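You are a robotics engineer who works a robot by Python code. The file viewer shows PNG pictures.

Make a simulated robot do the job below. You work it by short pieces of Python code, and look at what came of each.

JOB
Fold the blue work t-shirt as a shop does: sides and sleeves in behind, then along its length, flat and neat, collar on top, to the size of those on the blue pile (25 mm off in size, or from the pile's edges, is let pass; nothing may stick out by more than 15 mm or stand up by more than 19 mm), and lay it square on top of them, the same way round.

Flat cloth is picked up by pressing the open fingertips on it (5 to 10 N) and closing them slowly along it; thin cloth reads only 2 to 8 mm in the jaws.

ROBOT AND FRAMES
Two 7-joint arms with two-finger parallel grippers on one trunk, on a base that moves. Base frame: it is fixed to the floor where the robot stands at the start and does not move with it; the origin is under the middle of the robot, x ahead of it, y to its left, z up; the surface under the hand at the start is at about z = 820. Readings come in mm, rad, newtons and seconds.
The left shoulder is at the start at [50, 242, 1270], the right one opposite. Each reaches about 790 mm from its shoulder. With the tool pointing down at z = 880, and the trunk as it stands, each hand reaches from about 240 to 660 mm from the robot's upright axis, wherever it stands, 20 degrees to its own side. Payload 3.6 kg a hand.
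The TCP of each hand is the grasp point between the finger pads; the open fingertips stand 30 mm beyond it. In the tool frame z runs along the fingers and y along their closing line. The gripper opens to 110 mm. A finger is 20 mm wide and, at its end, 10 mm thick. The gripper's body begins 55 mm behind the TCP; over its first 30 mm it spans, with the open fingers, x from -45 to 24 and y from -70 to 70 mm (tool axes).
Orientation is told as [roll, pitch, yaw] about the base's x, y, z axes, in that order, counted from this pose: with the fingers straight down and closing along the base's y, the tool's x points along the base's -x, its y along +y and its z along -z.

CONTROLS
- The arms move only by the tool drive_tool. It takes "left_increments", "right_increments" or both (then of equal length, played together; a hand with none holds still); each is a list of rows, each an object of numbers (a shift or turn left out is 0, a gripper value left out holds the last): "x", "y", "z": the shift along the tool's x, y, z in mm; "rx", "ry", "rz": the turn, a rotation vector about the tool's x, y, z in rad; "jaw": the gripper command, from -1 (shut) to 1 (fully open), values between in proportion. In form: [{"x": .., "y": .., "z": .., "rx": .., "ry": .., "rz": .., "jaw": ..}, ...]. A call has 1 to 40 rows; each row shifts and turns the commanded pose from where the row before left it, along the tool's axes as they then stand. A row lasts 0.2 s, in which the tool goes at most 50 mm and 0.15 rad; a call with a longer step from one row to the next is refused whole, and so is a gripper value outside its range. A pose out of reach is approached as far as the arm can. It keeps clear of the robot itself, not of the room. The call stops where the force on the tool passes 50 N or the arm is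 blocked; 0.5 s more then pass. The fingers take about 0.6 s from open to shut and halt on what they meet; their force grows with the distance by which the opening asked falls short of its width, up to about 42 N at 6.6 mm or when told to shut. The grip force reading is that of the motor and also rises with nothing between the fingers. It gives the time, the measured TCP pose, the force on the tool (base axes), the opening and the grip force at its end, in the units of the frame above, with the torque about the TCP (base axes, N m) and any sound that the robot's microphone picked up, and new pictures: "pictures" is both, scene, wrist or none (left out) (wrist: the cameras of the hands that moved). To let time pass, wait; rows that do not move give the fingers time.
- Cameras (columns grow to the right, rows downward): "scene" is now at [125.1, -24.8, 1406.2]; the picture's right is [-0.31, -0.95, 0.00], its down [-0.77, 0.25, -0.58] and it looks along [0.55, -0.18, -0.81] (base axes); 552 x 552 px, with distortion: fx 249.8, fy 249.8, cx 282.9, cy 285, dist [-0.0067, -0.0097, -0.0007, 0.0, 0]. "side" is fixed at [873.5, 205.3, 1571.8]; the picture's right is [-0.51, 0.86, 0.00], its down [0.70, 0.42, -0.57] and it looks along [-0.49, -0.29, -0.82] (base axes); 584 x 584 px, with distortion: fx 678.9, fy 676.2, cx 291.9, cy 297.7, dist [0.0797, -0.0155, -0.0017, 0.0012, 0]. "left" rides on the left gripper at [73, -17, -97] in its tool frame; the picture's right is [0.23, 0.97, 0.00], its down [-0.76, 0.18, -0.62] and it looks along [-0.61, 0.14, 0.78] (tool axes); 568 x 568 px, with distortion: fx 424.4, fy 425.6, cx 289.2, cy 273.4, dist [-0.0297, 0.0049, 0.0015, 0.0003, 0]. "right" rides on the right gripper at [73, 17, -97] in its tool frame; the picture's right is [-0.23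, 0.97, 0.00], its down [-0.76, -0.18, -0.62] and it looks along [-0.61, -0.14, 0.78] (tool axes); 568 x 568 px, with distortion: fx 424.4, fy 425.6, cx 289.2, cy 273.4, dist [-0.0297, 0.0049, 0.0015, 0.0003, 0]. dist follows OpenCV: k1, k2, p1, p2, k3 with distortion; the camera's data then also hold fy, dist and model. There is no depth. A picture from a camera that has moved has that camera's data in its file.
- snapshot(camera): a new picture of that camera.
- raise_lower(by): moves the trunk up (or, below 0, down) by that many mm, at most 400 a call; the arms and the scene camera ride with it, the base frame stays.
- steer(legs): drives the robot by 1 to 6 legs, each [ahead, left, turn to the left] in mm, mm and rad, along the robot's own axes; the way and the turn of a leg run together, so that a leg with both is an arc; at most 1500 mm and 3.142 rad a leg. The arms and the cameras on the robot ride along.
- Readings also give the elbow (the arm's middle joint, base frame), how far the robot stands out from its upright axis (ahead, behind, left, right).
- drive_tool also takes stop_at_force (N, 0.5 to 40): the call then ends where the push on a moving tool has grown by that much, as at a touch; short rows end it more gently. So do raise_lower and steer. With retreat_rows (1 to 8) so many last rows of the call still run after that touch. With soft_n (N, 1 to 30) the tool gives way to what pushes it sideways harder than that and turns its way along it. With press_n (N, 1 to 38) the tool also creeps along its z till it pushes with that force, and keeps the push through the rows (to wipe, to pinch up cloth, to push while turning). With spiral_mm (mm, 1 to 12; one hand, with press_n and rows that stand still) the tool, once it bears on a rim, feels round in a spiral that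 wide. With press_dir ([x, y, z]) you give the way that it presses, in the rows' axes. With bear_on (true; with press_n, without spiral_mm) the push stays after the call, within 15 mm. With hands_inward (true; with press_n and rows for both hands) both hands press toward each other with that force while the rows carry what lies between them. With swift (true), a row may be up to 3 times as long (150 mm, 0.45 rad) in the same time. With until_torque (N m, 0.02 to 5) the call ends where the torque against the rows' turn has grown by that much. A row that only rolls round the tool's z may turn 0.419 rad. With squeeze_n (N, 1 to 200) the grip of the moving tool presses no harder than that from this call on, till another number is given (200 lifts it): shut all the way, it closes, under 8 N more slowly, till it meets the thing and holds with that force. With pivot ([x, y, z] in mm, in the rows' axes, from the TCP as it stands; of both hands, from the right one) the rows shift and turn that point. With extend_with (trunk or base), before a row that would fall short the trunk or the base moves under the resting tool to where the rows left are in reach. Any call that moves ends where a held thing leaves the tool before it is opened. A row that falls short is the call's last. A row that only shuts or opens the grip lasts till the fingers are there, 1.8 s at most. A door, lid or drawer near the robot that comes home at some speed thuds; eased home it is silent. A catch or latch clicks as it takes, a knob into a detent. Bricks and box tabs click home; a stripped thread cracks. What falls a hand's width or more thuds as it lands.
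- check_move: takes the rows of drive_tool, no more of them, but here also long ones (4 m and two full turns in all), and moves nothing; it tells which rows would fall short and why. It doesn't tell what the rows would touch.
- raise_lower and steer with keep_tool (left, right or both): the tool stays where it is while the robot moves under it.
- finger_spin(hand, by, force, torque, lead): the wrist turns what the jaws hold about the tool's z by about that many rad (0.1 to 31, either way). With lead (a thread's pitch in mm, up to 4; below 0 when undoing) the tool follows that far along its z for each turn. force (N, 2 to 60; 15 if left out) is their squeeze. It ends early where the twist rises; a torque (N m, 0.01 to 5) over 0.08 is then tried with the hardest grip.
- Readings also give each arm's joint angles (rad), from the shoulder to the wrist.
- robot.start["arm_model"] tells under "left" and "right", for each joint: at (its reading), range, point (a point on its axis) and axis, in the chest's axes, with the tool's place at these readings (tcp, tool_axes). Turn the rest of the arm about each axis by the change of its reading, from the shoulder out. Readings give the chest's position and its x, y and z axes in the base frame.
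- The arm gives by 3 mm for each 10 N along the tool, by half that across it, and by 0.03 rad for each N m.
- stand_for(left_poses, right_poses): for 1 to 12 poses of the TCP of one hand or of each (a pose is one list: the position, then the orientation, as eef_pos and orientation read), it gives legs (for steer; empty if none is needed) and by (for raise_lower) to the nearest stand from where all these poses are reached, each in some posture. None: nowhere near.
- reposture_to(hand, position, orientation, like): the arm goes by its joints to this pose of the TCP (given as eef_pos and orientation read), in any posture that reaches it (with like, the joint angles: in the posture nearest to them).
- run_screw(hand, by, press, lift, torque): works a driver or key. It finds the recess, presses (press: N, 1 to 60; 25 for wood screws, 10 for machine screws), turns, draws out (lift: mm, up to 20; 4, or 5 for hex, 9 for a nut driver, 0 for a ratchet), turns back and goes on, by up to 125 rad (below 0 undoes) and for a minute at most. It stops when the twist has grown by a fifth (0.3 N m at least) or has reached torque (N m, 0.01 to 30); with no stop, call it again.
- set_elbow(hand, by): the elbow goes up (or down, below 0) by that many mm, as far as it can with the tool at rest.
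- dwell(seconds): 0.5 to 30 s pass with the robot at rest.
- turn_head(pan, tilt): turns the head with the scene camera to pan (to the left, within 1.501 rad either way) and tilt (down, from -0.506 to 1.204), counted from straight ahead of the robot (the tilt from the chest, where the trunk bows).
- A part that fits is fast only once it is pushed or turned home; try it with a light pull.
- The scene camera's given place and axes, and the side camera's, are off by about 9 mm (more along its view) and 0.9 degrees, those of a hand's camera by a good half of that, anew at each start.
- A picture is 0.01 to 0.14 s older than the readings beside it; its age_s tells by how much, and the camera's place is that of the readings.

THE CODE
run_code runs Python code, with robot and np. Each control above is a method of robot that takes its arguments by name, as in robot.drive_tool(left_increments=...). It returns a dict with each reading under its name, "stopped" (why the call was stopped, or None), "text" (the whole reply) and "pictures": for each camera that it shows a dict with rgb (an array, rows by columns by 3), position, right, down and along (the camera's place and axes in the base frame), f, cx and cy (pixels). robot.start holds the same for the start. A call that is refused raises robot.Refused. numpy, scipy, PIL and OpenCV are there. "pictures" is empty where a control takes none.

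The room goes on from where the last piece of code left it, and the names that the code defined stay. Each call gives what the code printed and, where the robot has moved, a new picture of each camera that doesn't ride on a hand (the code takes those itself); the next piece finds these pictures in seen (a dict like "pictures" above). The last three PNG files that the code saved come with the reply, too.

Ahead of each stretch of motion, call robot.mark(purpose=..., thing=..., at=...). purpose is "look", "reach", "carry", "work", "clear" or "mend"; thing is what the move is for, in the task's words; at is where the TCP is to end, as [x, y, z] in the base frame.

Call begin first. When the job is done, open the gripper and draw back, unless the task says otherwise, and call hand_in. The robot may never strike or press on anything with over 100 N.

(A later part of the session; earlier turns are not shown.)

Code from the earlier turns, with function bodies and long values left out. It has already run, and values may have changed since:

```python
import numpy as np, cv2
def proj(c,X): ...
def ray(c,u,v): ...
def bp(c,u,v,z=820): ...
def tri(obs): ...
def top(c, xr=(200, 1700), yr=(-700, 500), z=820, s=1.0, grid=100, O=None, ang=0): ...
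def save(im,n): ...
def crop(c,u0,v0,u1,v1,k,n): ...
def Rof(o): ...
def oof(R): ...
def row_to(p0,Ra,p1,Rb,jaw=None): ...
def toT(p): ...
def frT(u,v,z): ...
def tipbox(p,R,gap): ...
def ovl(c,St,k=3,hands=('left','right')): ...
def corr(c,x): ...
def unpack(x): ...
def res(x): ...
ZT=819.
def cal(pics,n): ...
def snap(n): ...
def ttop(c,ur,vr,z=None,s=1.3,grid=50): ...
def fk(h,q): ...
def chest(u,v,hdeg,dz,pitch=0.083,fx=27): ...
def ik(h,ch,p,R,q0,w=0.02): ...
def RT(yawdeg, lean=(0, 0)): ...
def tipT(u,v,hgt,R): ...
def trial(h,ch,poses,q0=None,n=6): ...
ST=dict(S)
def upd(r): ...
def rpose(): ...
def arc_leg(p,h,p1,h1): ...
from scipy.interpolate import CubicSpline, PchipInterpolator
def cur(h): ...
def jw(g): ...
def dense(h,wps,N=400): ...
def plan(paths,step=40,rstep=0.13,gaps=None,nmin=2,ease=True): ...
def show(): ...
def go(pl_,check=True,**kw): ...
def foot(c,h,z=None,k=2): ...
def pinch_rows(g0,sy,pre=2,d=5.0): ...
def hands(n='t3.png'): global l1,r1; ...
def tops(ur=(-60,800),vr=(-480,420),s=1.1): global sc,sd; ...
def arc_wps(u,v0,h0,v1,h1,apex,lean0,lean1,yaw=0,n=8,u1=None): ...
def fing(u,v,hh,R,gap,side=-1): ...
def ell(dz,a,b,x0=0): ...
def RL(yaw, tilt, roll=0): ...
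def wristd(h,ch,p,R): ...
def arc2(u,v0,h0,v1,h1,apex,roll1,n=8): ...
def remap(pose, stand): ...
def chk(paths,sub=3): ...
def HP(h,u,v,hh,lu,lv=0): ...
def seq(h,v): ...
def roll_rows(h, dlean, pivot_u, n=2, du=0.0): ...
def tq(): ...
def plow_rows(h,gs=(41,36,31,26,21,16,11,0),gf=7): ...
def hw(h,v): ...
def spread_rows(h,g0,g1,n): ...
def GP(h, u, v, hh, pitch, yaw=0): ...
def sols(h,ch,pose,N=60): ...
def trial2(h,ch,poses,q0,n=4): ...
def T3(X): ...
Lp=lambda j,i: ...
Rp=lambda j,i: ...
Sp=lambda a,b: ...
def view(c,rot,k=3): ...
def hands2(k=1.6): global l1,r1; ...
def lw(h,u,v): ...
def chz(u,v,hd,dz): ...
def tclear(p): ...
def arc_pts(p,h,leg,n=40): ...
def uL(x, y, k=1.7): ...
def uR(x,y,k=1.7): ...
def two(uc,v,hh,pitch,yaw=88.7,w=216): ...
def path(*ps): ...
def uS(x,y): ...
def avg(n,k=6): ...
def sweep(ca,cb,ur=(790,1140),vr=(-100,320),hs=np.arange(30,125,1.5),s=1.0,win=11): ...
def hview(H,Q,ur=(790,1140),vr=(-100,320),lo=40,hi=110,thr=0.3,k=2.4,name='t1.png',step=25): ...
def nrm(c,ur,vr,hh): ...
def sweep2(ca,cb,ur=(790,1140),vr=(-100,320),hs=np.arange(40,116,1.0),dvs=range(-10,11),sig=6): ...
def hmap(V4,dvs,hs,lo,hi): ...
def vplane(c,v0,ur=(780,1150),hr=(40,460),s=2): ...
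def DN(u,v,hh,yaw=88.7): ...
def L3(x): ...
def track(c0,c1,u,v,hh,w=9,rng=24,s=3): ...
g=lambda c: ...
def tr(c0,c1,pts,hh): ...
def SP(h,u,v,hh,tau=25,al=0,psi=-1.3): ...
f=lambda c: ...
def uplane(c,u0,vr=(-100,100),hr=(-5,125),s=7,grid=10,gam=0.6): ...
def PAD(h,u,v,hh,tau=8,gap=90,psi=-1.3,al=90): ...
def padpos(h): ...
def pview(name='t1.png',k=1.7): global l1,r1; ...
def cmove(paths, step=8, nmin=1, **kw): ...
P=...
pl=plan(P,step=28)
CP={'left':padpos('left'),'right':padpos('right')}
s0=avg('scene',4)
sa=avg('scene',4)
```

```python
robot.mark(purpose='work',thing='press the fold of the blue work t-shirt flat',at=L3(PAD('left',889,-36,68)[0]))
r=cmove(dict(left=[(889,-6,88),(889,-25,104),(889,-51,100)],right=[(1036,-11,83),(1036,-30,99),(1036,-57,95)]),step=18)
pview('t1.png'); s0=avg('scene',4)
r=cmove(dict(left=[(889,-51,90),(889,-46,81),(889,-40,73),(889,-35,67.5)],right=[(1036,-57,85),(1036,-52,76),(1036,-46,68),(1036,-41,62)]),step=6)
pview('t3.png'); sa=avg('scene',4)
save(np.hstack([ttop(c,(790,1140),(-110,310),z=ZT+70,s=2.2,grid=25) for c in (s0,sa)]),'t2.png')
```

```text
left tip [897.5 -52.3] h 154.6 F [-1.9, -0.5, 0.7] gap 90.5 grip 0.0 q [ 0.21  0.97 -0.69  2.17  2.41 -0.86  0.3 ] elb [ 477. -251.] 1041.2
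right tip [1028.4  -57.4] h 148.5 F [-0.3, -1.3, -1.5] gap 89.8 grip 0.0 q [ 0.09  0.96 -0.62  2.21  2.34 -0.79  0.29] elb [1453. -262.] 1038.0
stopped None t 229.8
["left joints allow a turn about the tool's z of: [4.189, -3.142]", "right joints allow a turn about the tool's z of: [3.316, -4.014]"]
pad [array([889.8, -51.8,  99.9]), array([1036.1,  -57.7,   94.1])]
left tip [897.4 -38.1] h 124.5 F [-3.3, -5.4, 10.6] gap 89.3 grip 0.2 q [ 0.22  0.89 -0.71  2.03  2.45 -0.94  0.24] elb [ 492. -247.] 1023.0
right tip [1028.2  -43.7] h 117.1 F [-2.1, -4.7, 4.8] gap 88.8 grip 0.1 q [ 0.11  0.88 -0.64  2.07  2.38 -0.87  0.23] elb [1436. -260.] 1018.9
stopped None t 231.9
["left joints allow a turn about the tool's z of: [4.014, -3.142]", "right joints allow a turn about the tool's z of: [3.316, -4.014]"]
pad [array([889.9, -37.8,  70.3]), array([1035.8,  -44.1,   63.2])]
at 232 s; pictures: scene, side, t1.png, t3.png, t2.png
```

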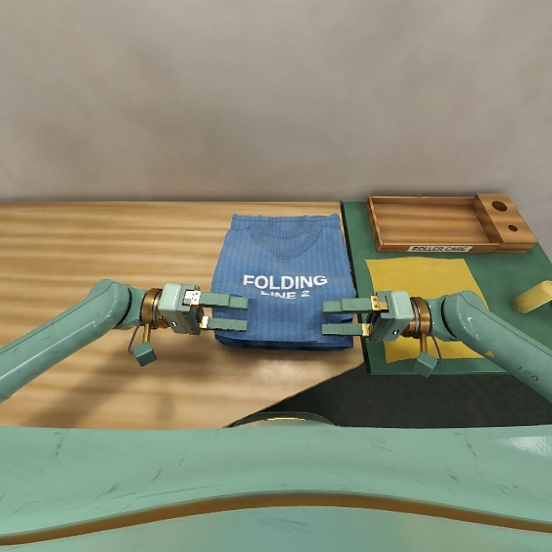

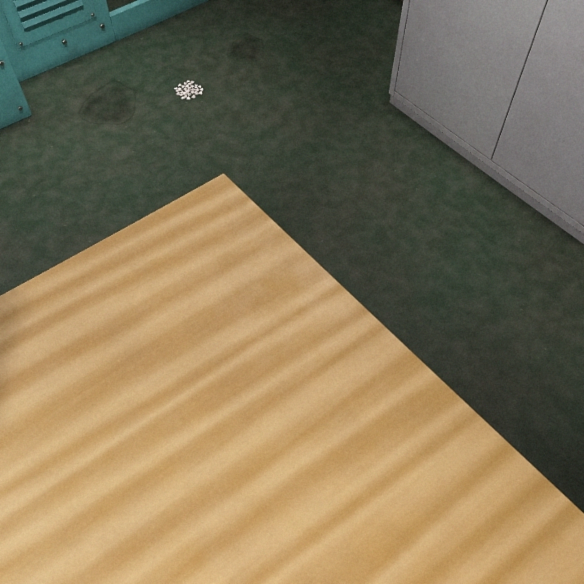

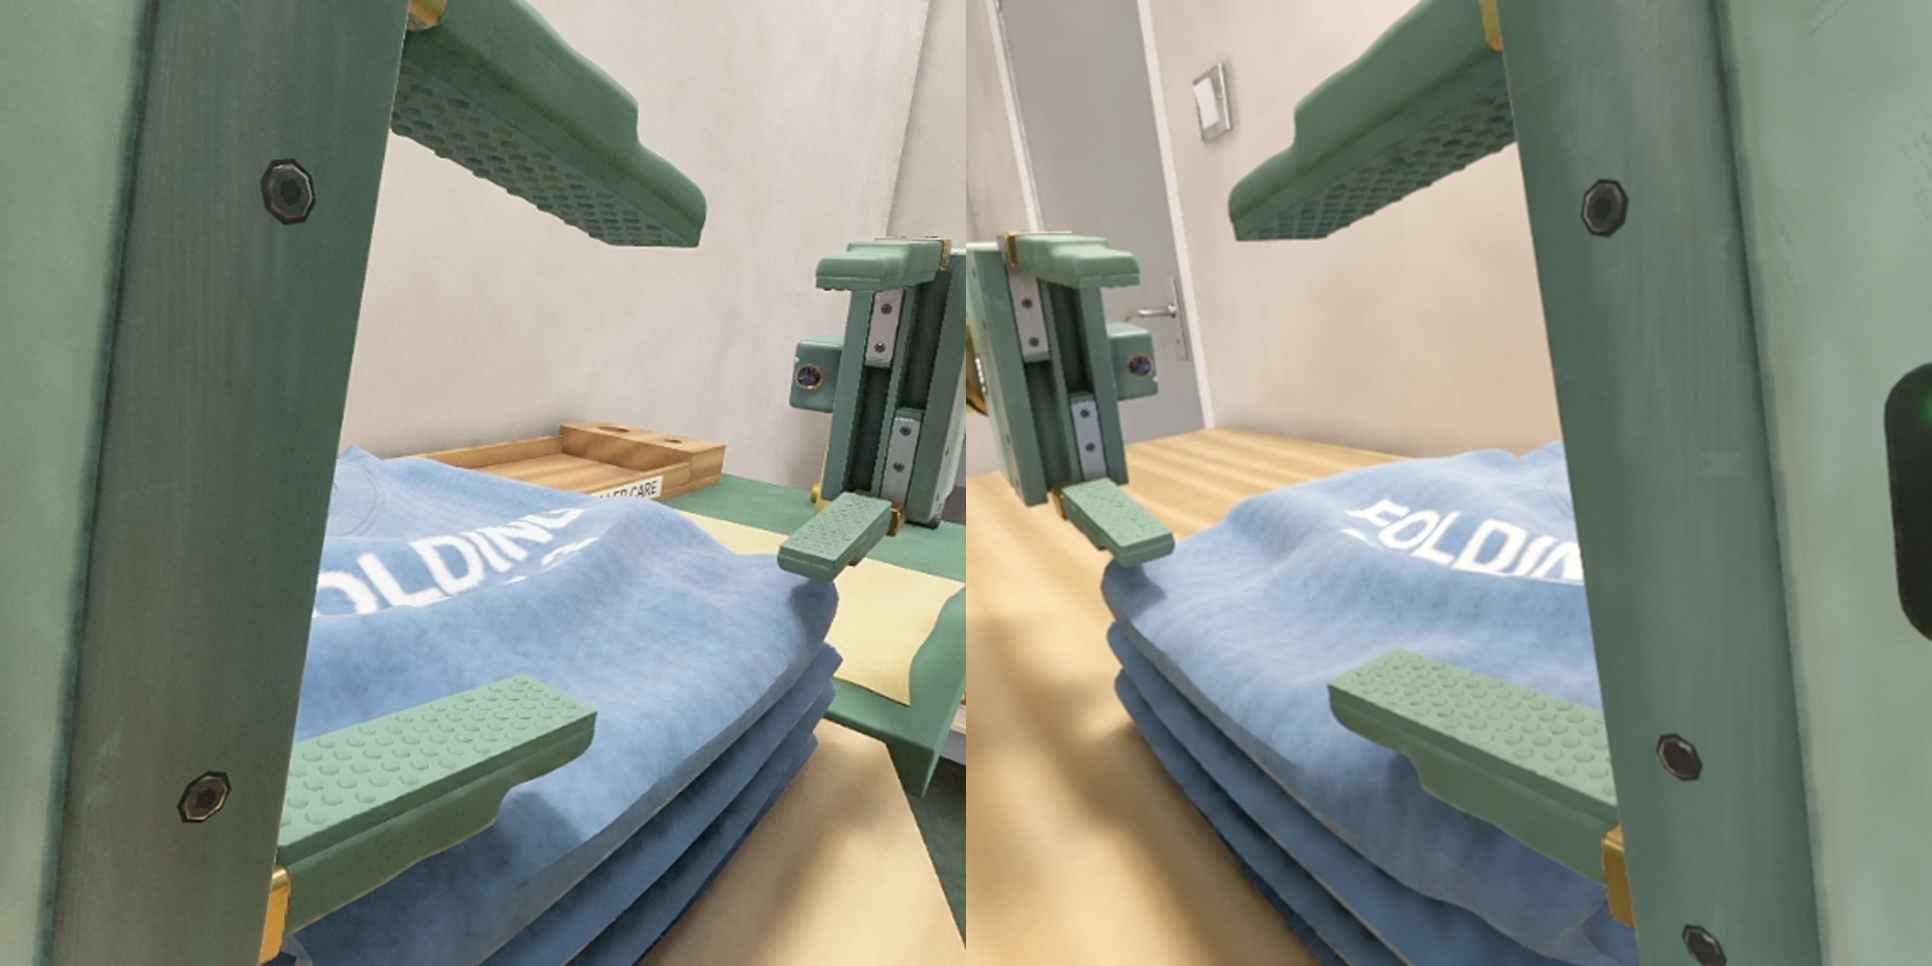

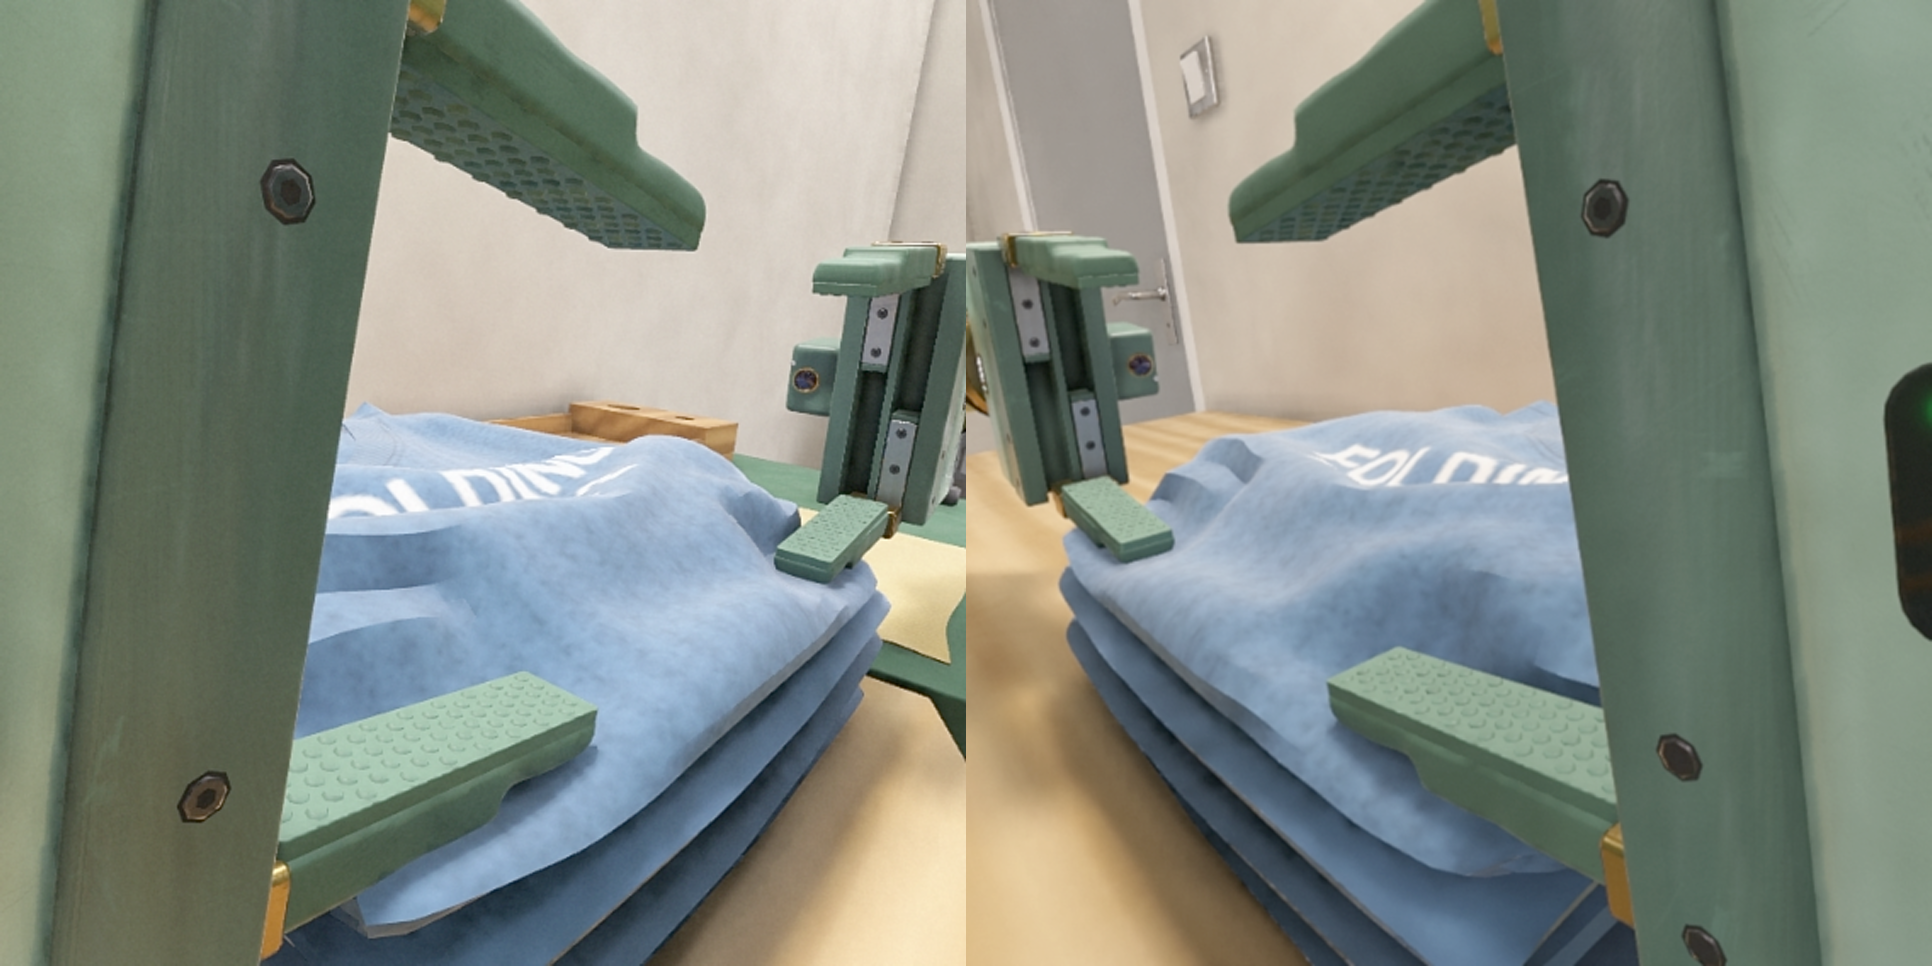

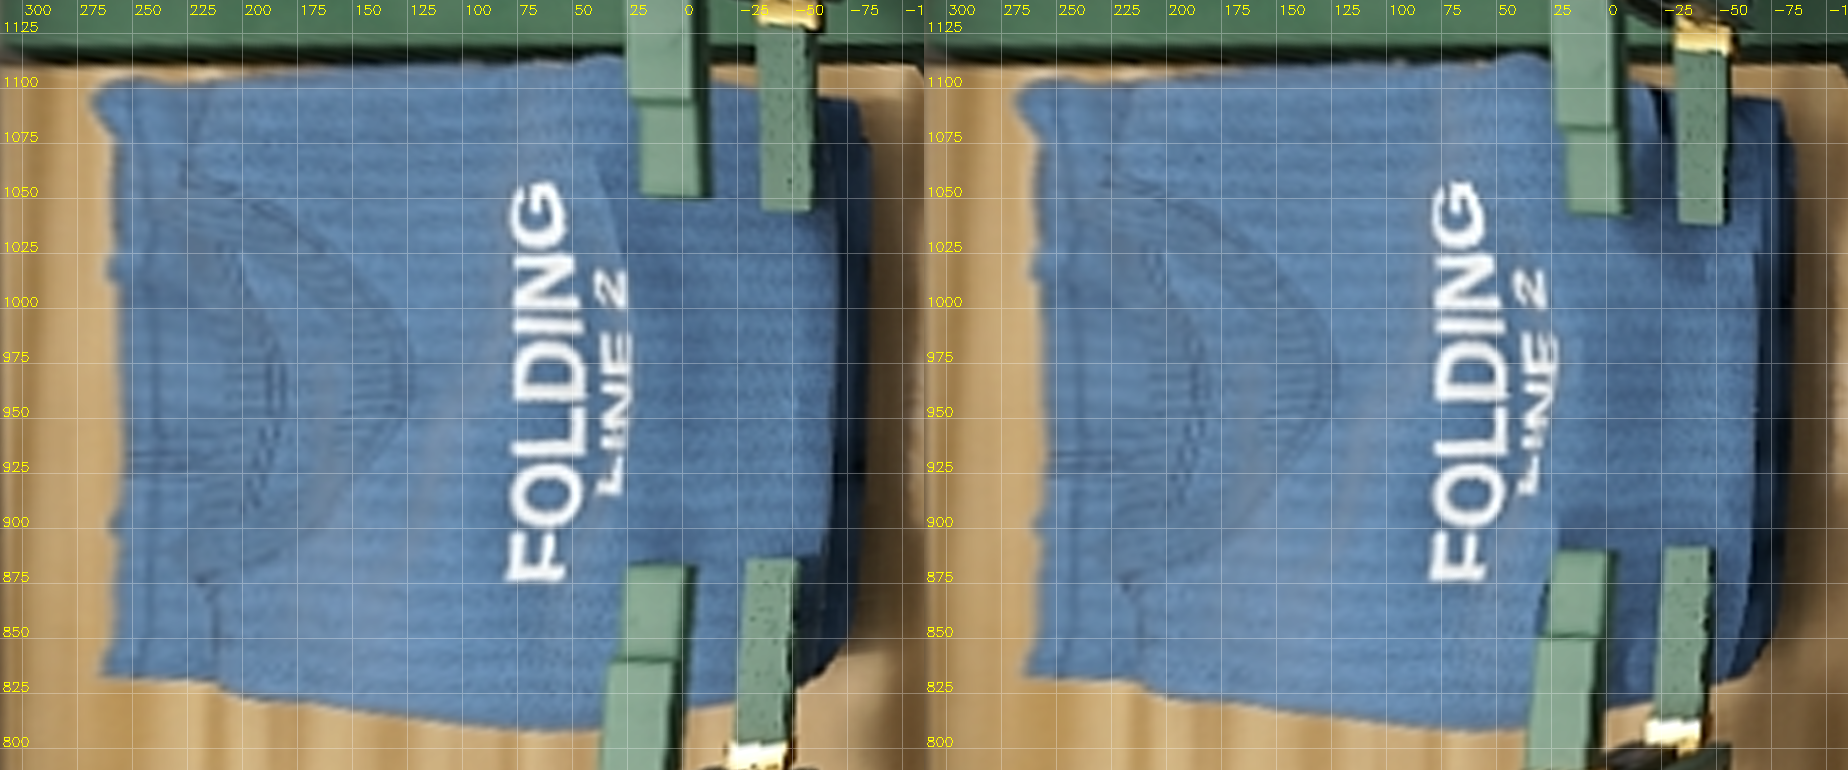

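```python
show()
print(CP)
```

```text
left tip [897.4 -38.1] h 124.5 F [-3.3, -5.4, 10.6] gap 89.3 grip 0.2 q [ 0.22  0.89 -0.71  2.03  2.45 -0.94  0.24] elb [ 492. -247.] 1023.0
right tip [1028.2  -43.7] h 117.1 F [-2.1, -4.7, 4.8] gap 88.8 grip 0.1 q [ 0.11  0.88 -0.64  2.07  2.38 -0.87  0.23] elb [1436. -260.] 1018.9
stopped None t 231.9
{'left': array([889. , -35. ,  67.5]), 'right': array([1036.,  -41.,   62.])}
at 232 s; pictures: none, as the robot has not moved
```

```python
sc=avg('scene',4); sd=avg('side',4)
a=ttop(sc,(760,1170),(-130,350),z=ZT+72,s=1.9); b=ttop(sd,(760,1170),(-130,350),z=ZT+72,s=1.9)
save(np.hstack([a,b]),'t1.png')
save(np.hstack([cv2.resize(sc['rgb'],(900,900),interpolation=cv2.INTER_CUBIC),cv2.resize(sd['rgb'],(900,900),interpolation=cv2.INTER_CUBIC)]),'t2.png')
pview('t3.png')
```

```text
at 232 s; pictures: t1.png, t2.png, t3.png
```

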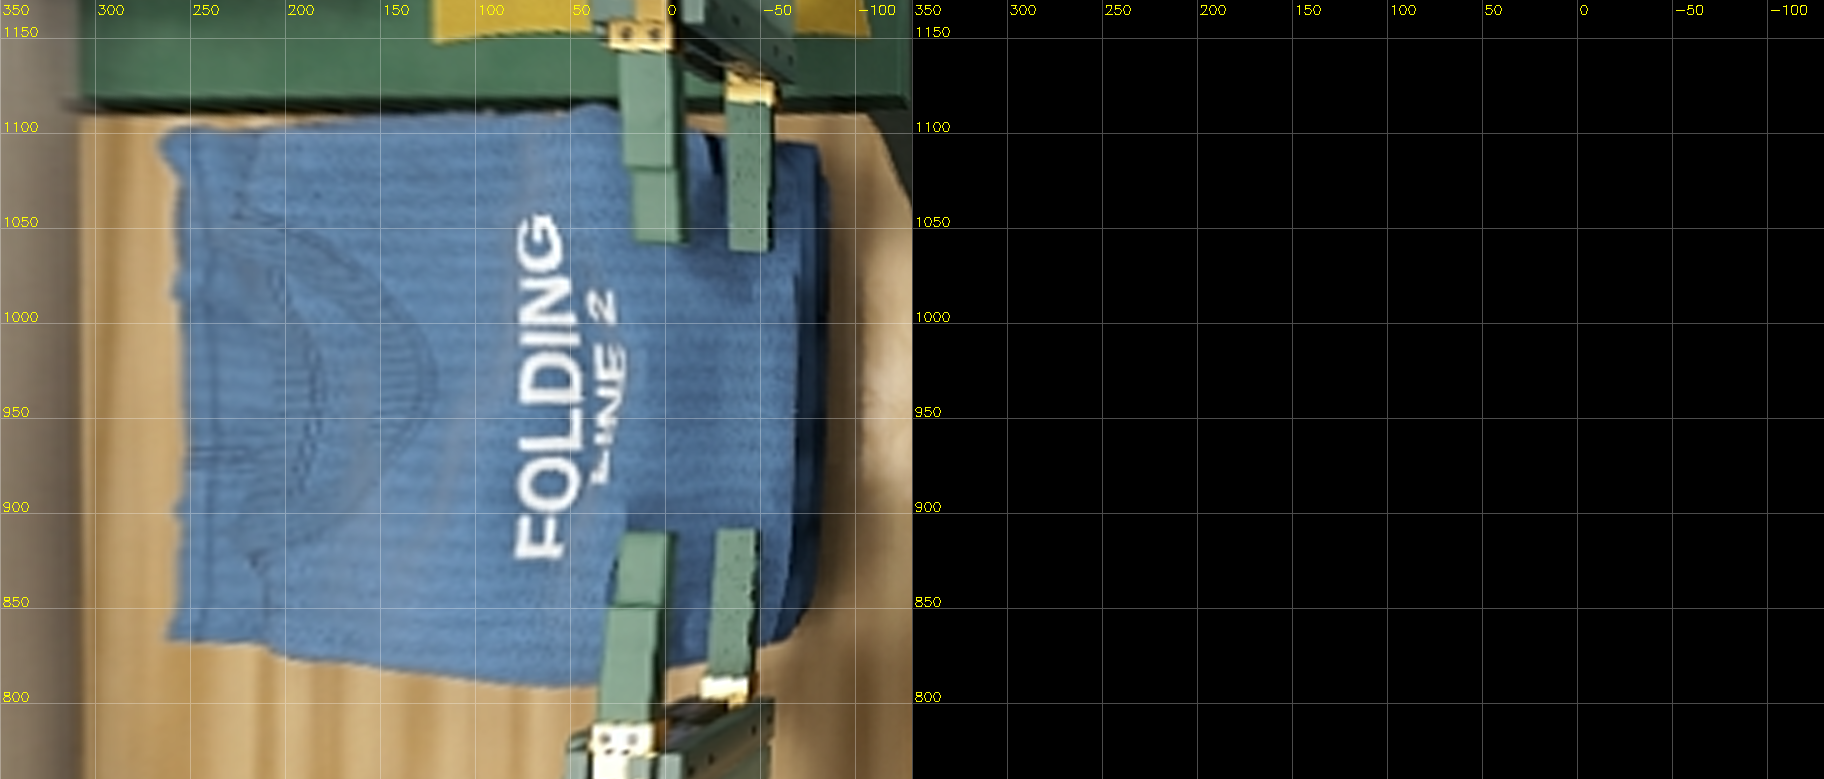

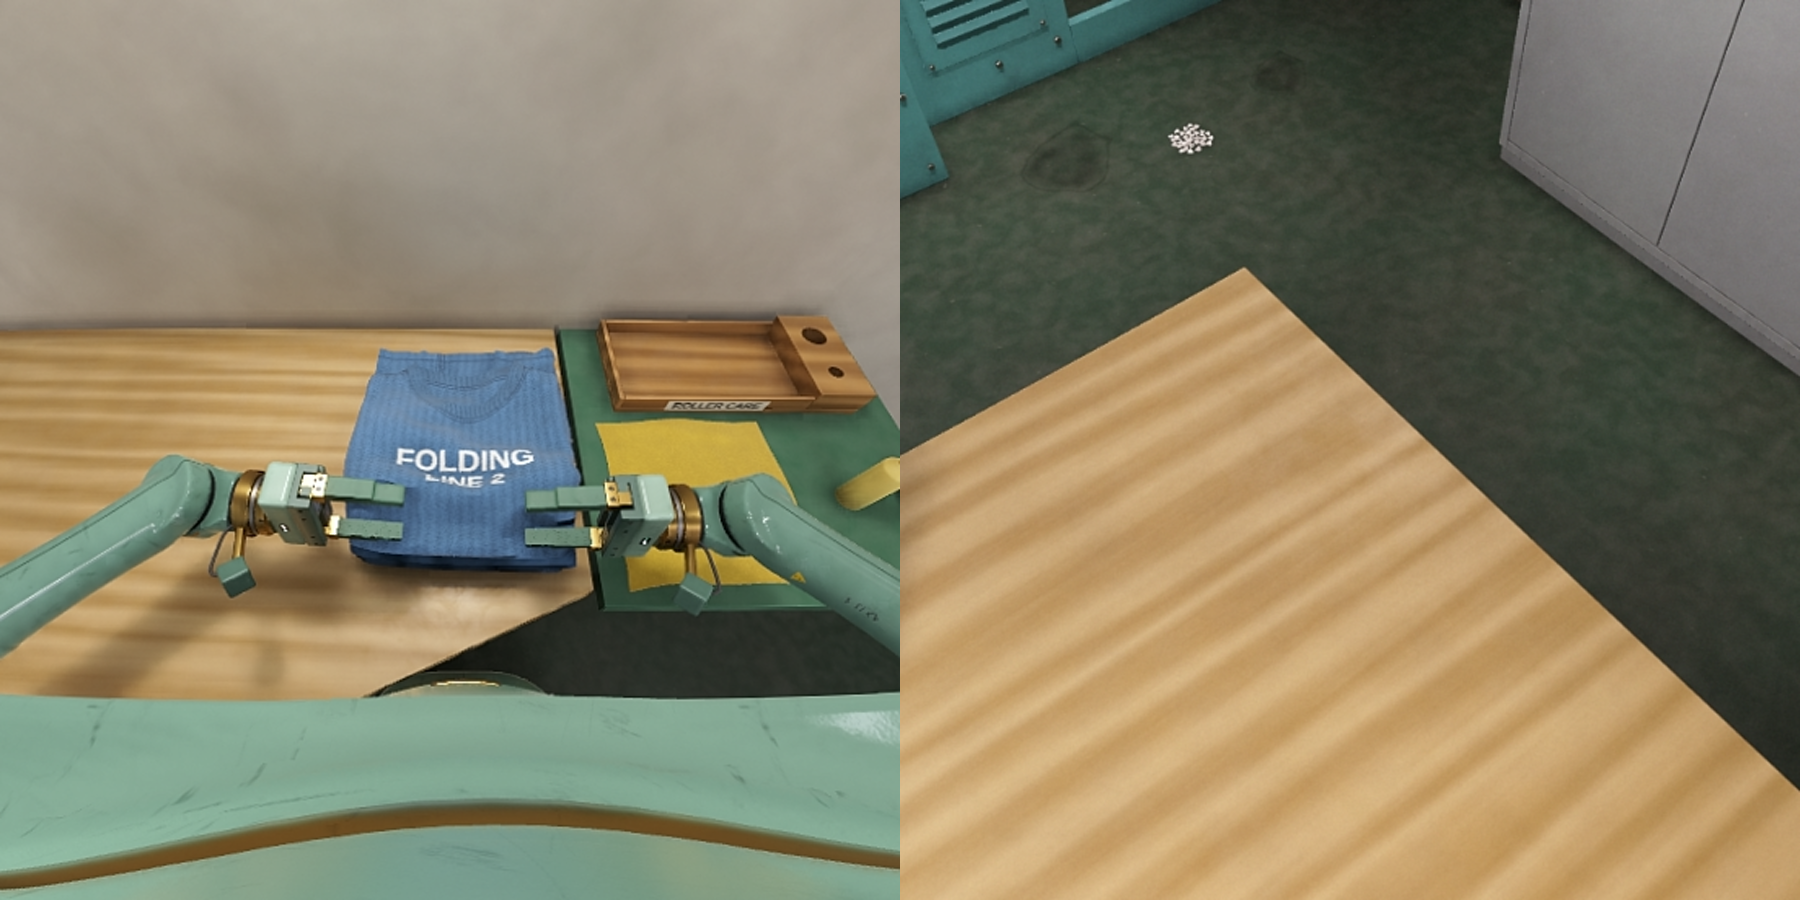

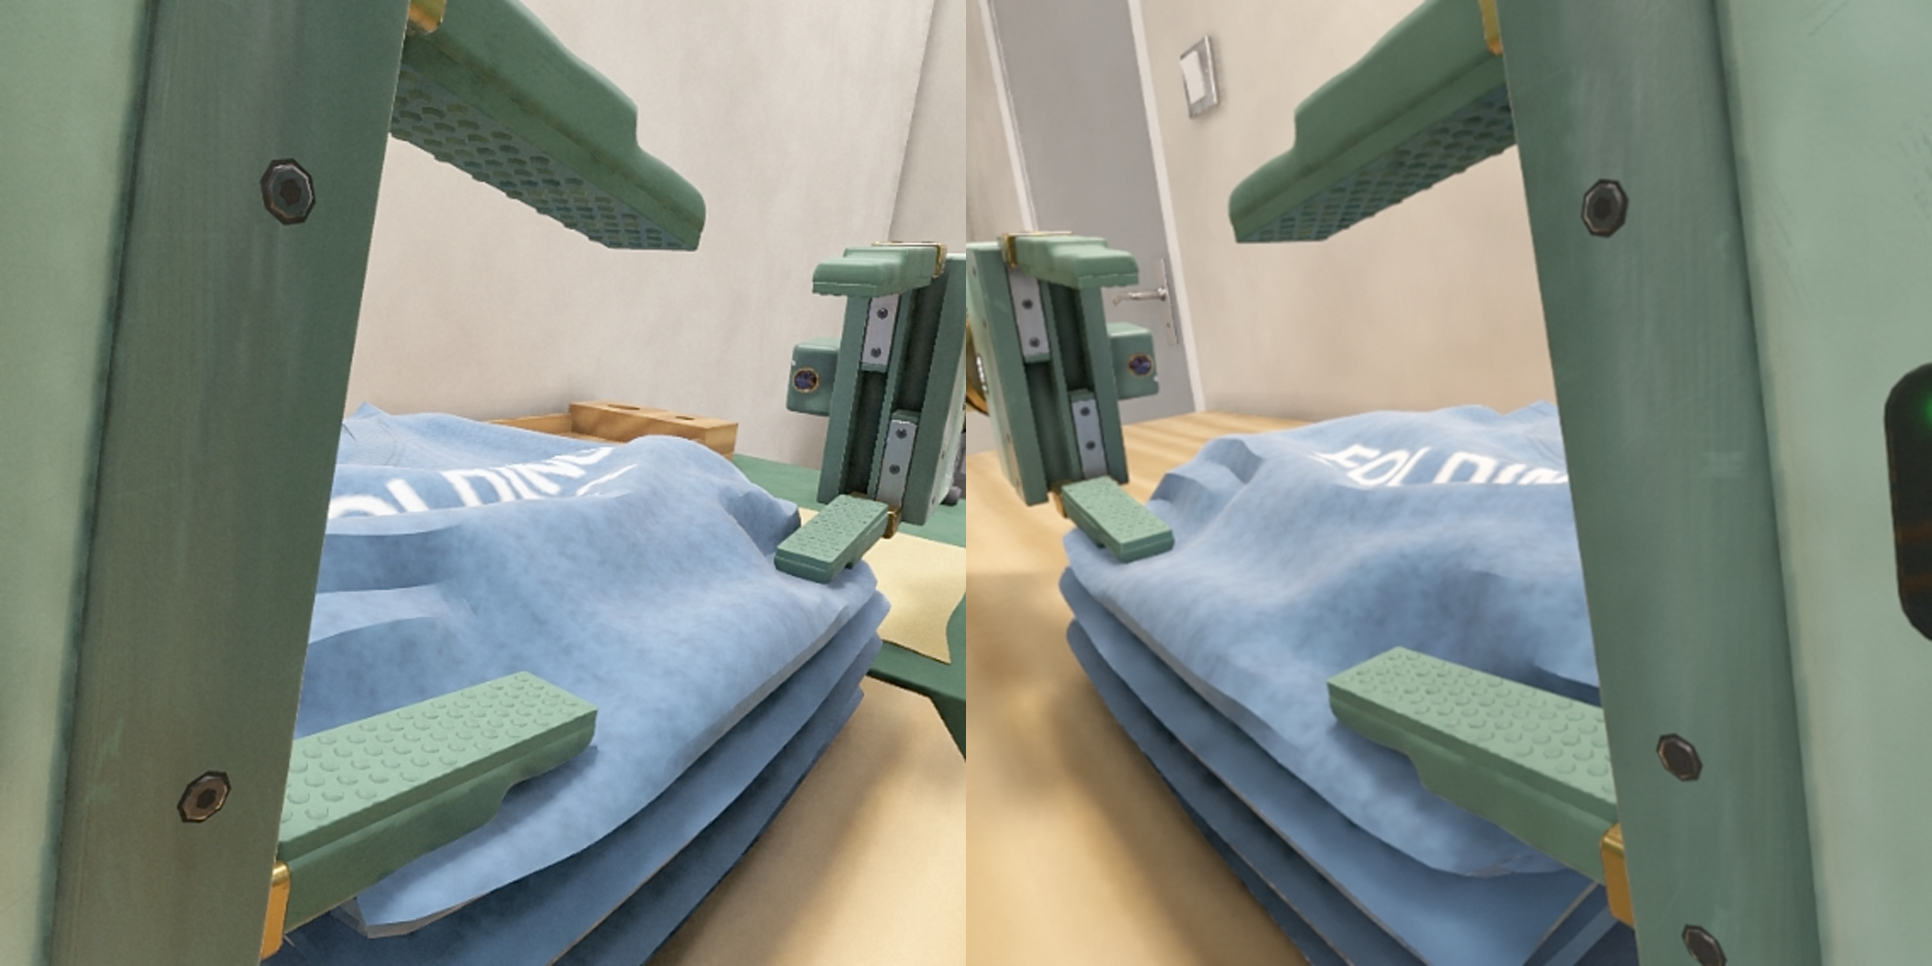

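```python
def crows(paths,step=35,ease=True):
    D={}
    for h,w in paths.items():
        P=np.array([CP[h]]+[np.array(x,float) for x in w]); t=np.arange(len(P),dtype=float); s=np.linspace(0,t[-1],400)
        D[h]=PchipInterpolator(t,P)(s) if len(P)>2 else P[0]+np.outer(s,P[1]-P[0])
    cost=np.max([np.linalg.norm(np.diff(D[h],axis=0),axis=1)/step for h in D],0); cum=np.r_[0,np.cumsum(cost+1e-9)]
    n=max(2,int(np.ceil(cum[-1]))+(2 if ease else 0)); w=np.ones(n)
    if ease and n>=5: w[0]=w[-1]=0.35;w[1]=w[-2]=0.75
    xs=np.interp(np.cumsum(w)/w.sum()*cum[-1],cum,np.arange(400)); out={}
    for h in D:
        P=np.array([[np.interp(x,np.arange(400),D[h][:,k]) for k in range(3)] for x in xs]); P=np.vstack([CP[h],P]); rows=[]
        for d in np.diff(P,axis=0):
            t=cur(h)[1].T@(frT(*d)-frT(0,0,0)); rows.append(dict(x=float(t[0]),y=float(t[1]),z=float(t[2])))
        out[h+'_increments']=rows
    return out
def cflow(paths,step=35,**kw):
    r=go(crows(paths,step),**kw)
    if r is not None:
        for h in paths: CP[h]=np.array(paths[h][-1],float)
        print('pad',[padpos(h) for h in paths])
    return r
pp=dict(left=[(889,-35,108),(884,30,122),(879,140,112),(877,188,92)],right=[(1036,-41,104),(1043,30,118),(1053,140,108),(1056,190,88)])
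test=dict(left=pp['left']+[(877,188,66),(877,245,66)],right=pp['right']+[(1056,190,61),(1056,245,61)])
print(robot.check_move(**crows(test))['text'])
```

```text
every row is in reach
at 232 s; pictures: scene, side
```

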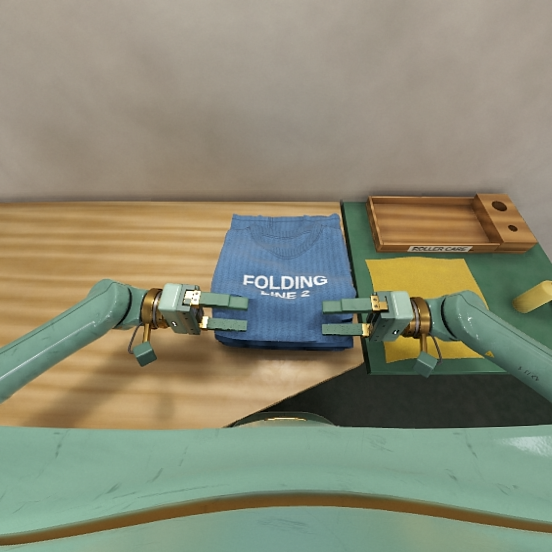

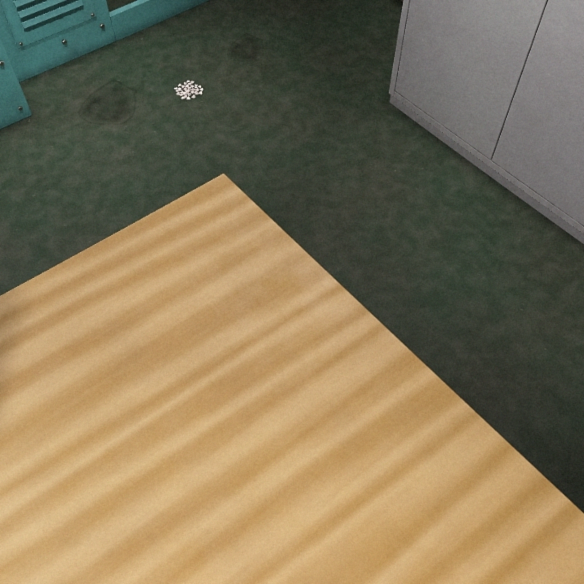

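```python
robot.mark(purpose='reach',thing='shoulders of the blue work t-shirt',at=[float(x) for x in frT(966,190,ZT+140)])
cflow(pp)
sc=avg('scene',4)
save(ttop(sc,(760,1170),(-130,350),z=ZT+72,s=1.9),'t1.png'); pview('t3.png')
```

```text
left tip [885.1 187.1] h 146.8 F [-1.9, -0.7, 0.8] gap 90.5 grip 0.1 q [ 0.82  0.46 -0.67  1.13  2.61 -1.53  0.46] elb [598. -87.] 1026.0
right tip [1047.5  189.1] h 142.5 F [-0.8, -1.3, -1.3] gap 89.8 grip 0.0 q [ 0.77  0.52 -0.68  1.2   2.6  -1.42  0.43] elb [1343.  -93.] 1024.0
stopped None t 234.5
["left joints allow a turn about the tool's z of: [4.189, -2.618]", "right joints allow a turn about the tool's z of: [2.793, -4.189]"]
pad [array([877.3, 187.6,  92.1]), array([1055.2,  188.8,   88.1])]
at 234 s; pictures: scene, side, t1.png, t3.png
```

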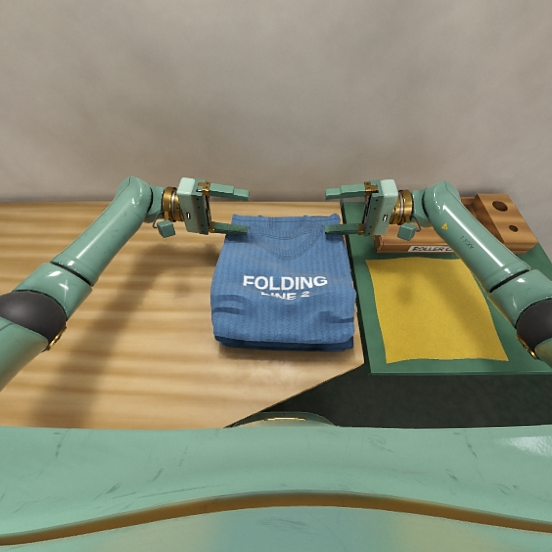

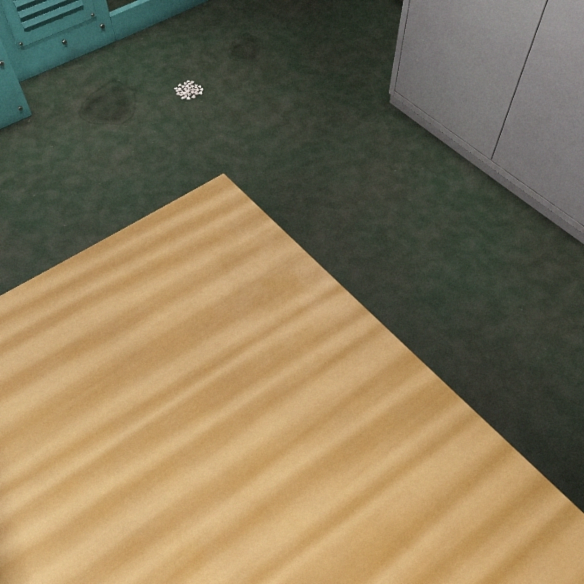

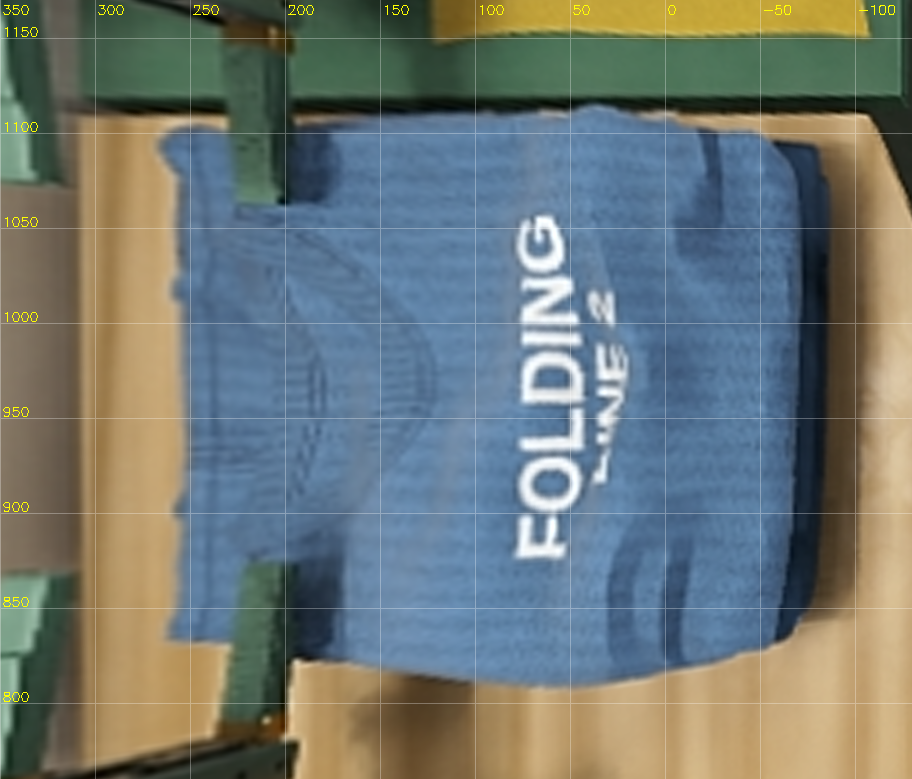

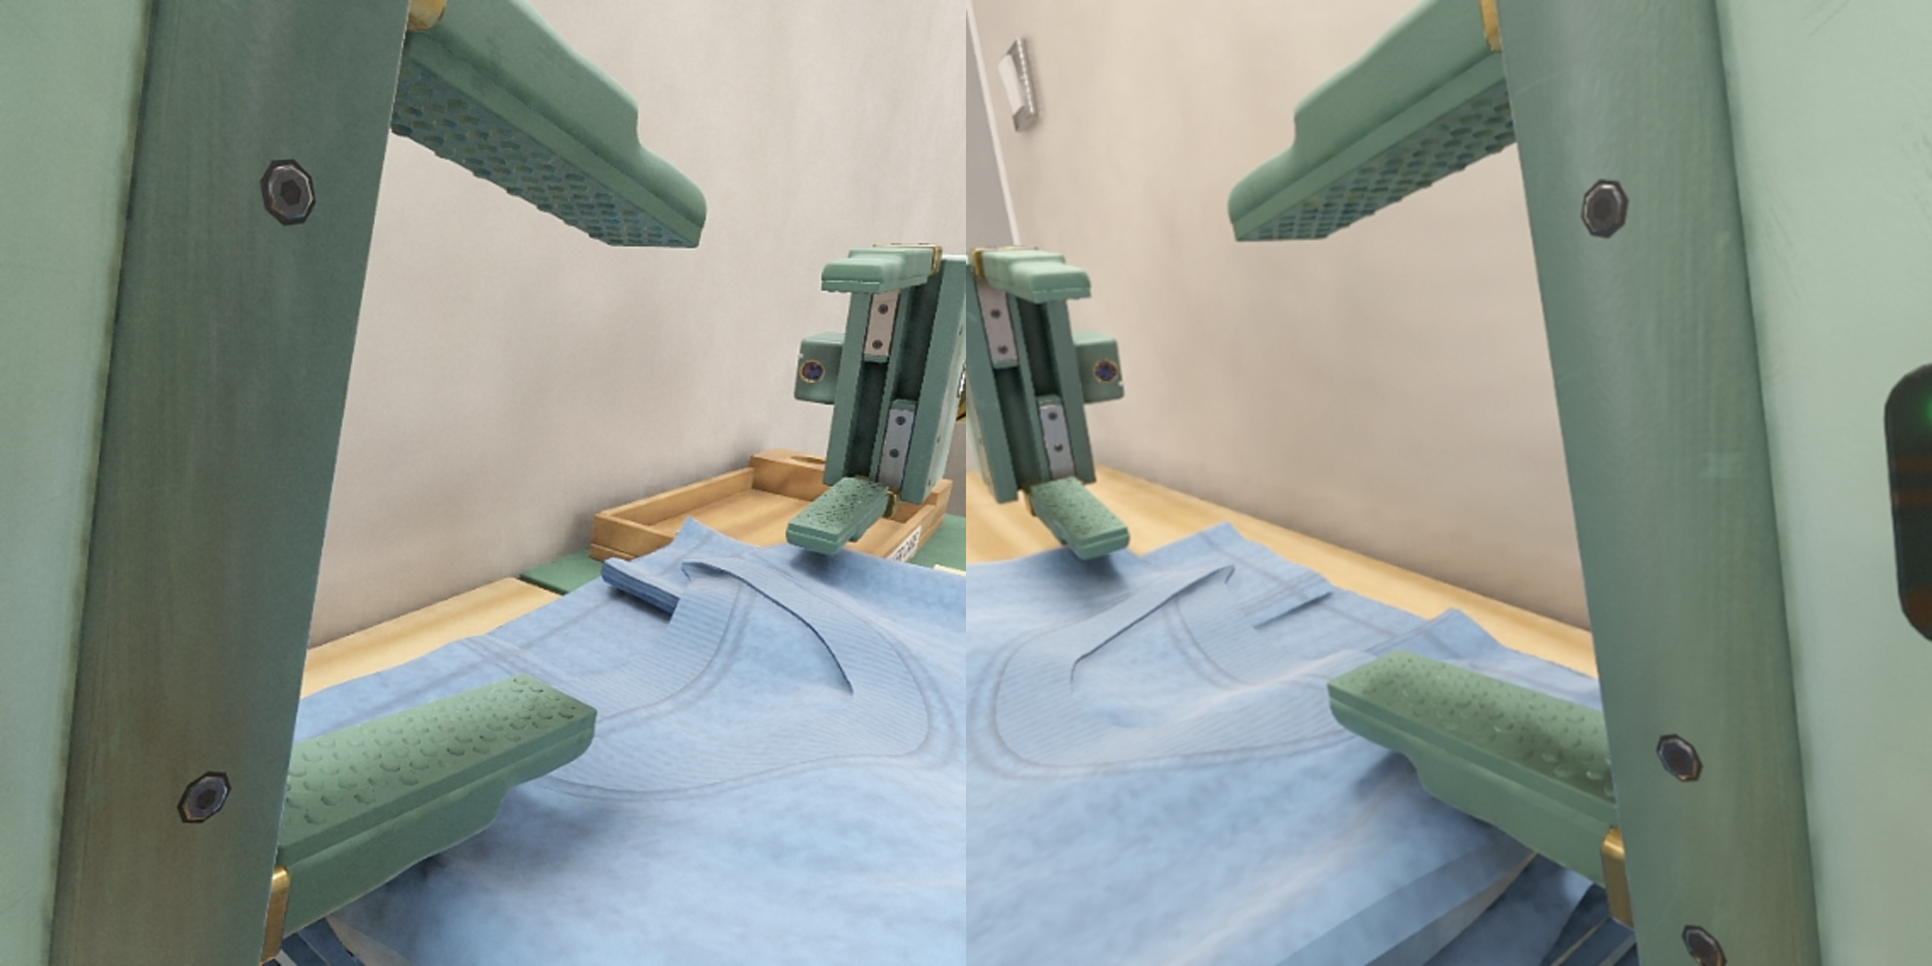

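```python
robot.mark(purpose='work',thing='shoulders of the blue work t-shirt: draw the top half smooth',at=[float(x) for x in frT(966,235,ZT+120)])
F0={h:np.array(ST[h+'_force']) if h+'_force' in ST else None for h in CP}
print([k for k in ST if 'forc' in k])
cmove(dict(left=[(877,188,76),(877,188,70)],right=[(1056,190,71),(1056,190,65)]),step=[8,3])
pview('t3.png')
```

```text
['left_force', 'left_grip_force', 'right_force', 'right_grip_force', 'left_mean force', 'right_mean force']
left tip [884.9 187.4] h 125.0 F [-2.1, -1.2, 2.5] gap 90.2 grip 0.1 q [ 0.78  0.4  -0.61  1.04  2.57 -1.6   0.43] elb [614. -89.] 1017.0
right tip [1048.6  189.6] h 120.4 F [-0.7, -2.0, 2.0] gap 89.3 grip 0.1 q [ 0.74  0.46 -0.62  1.11  2.57 -1.49  0.4 ] elb [1329.  -95.] 1014.0
stopped None t 235.7
["left joints allow a turn about the tool's z of: [4.014, -2.793]", "right joints allow a turn about the tool's z of: [2.793, -4.014]"]
pad [array([877.3, 187.9,  70.5]), array([1056.2,  189.3,   66.3])]
at 236 s; pictures: scene, side, t3.png
```

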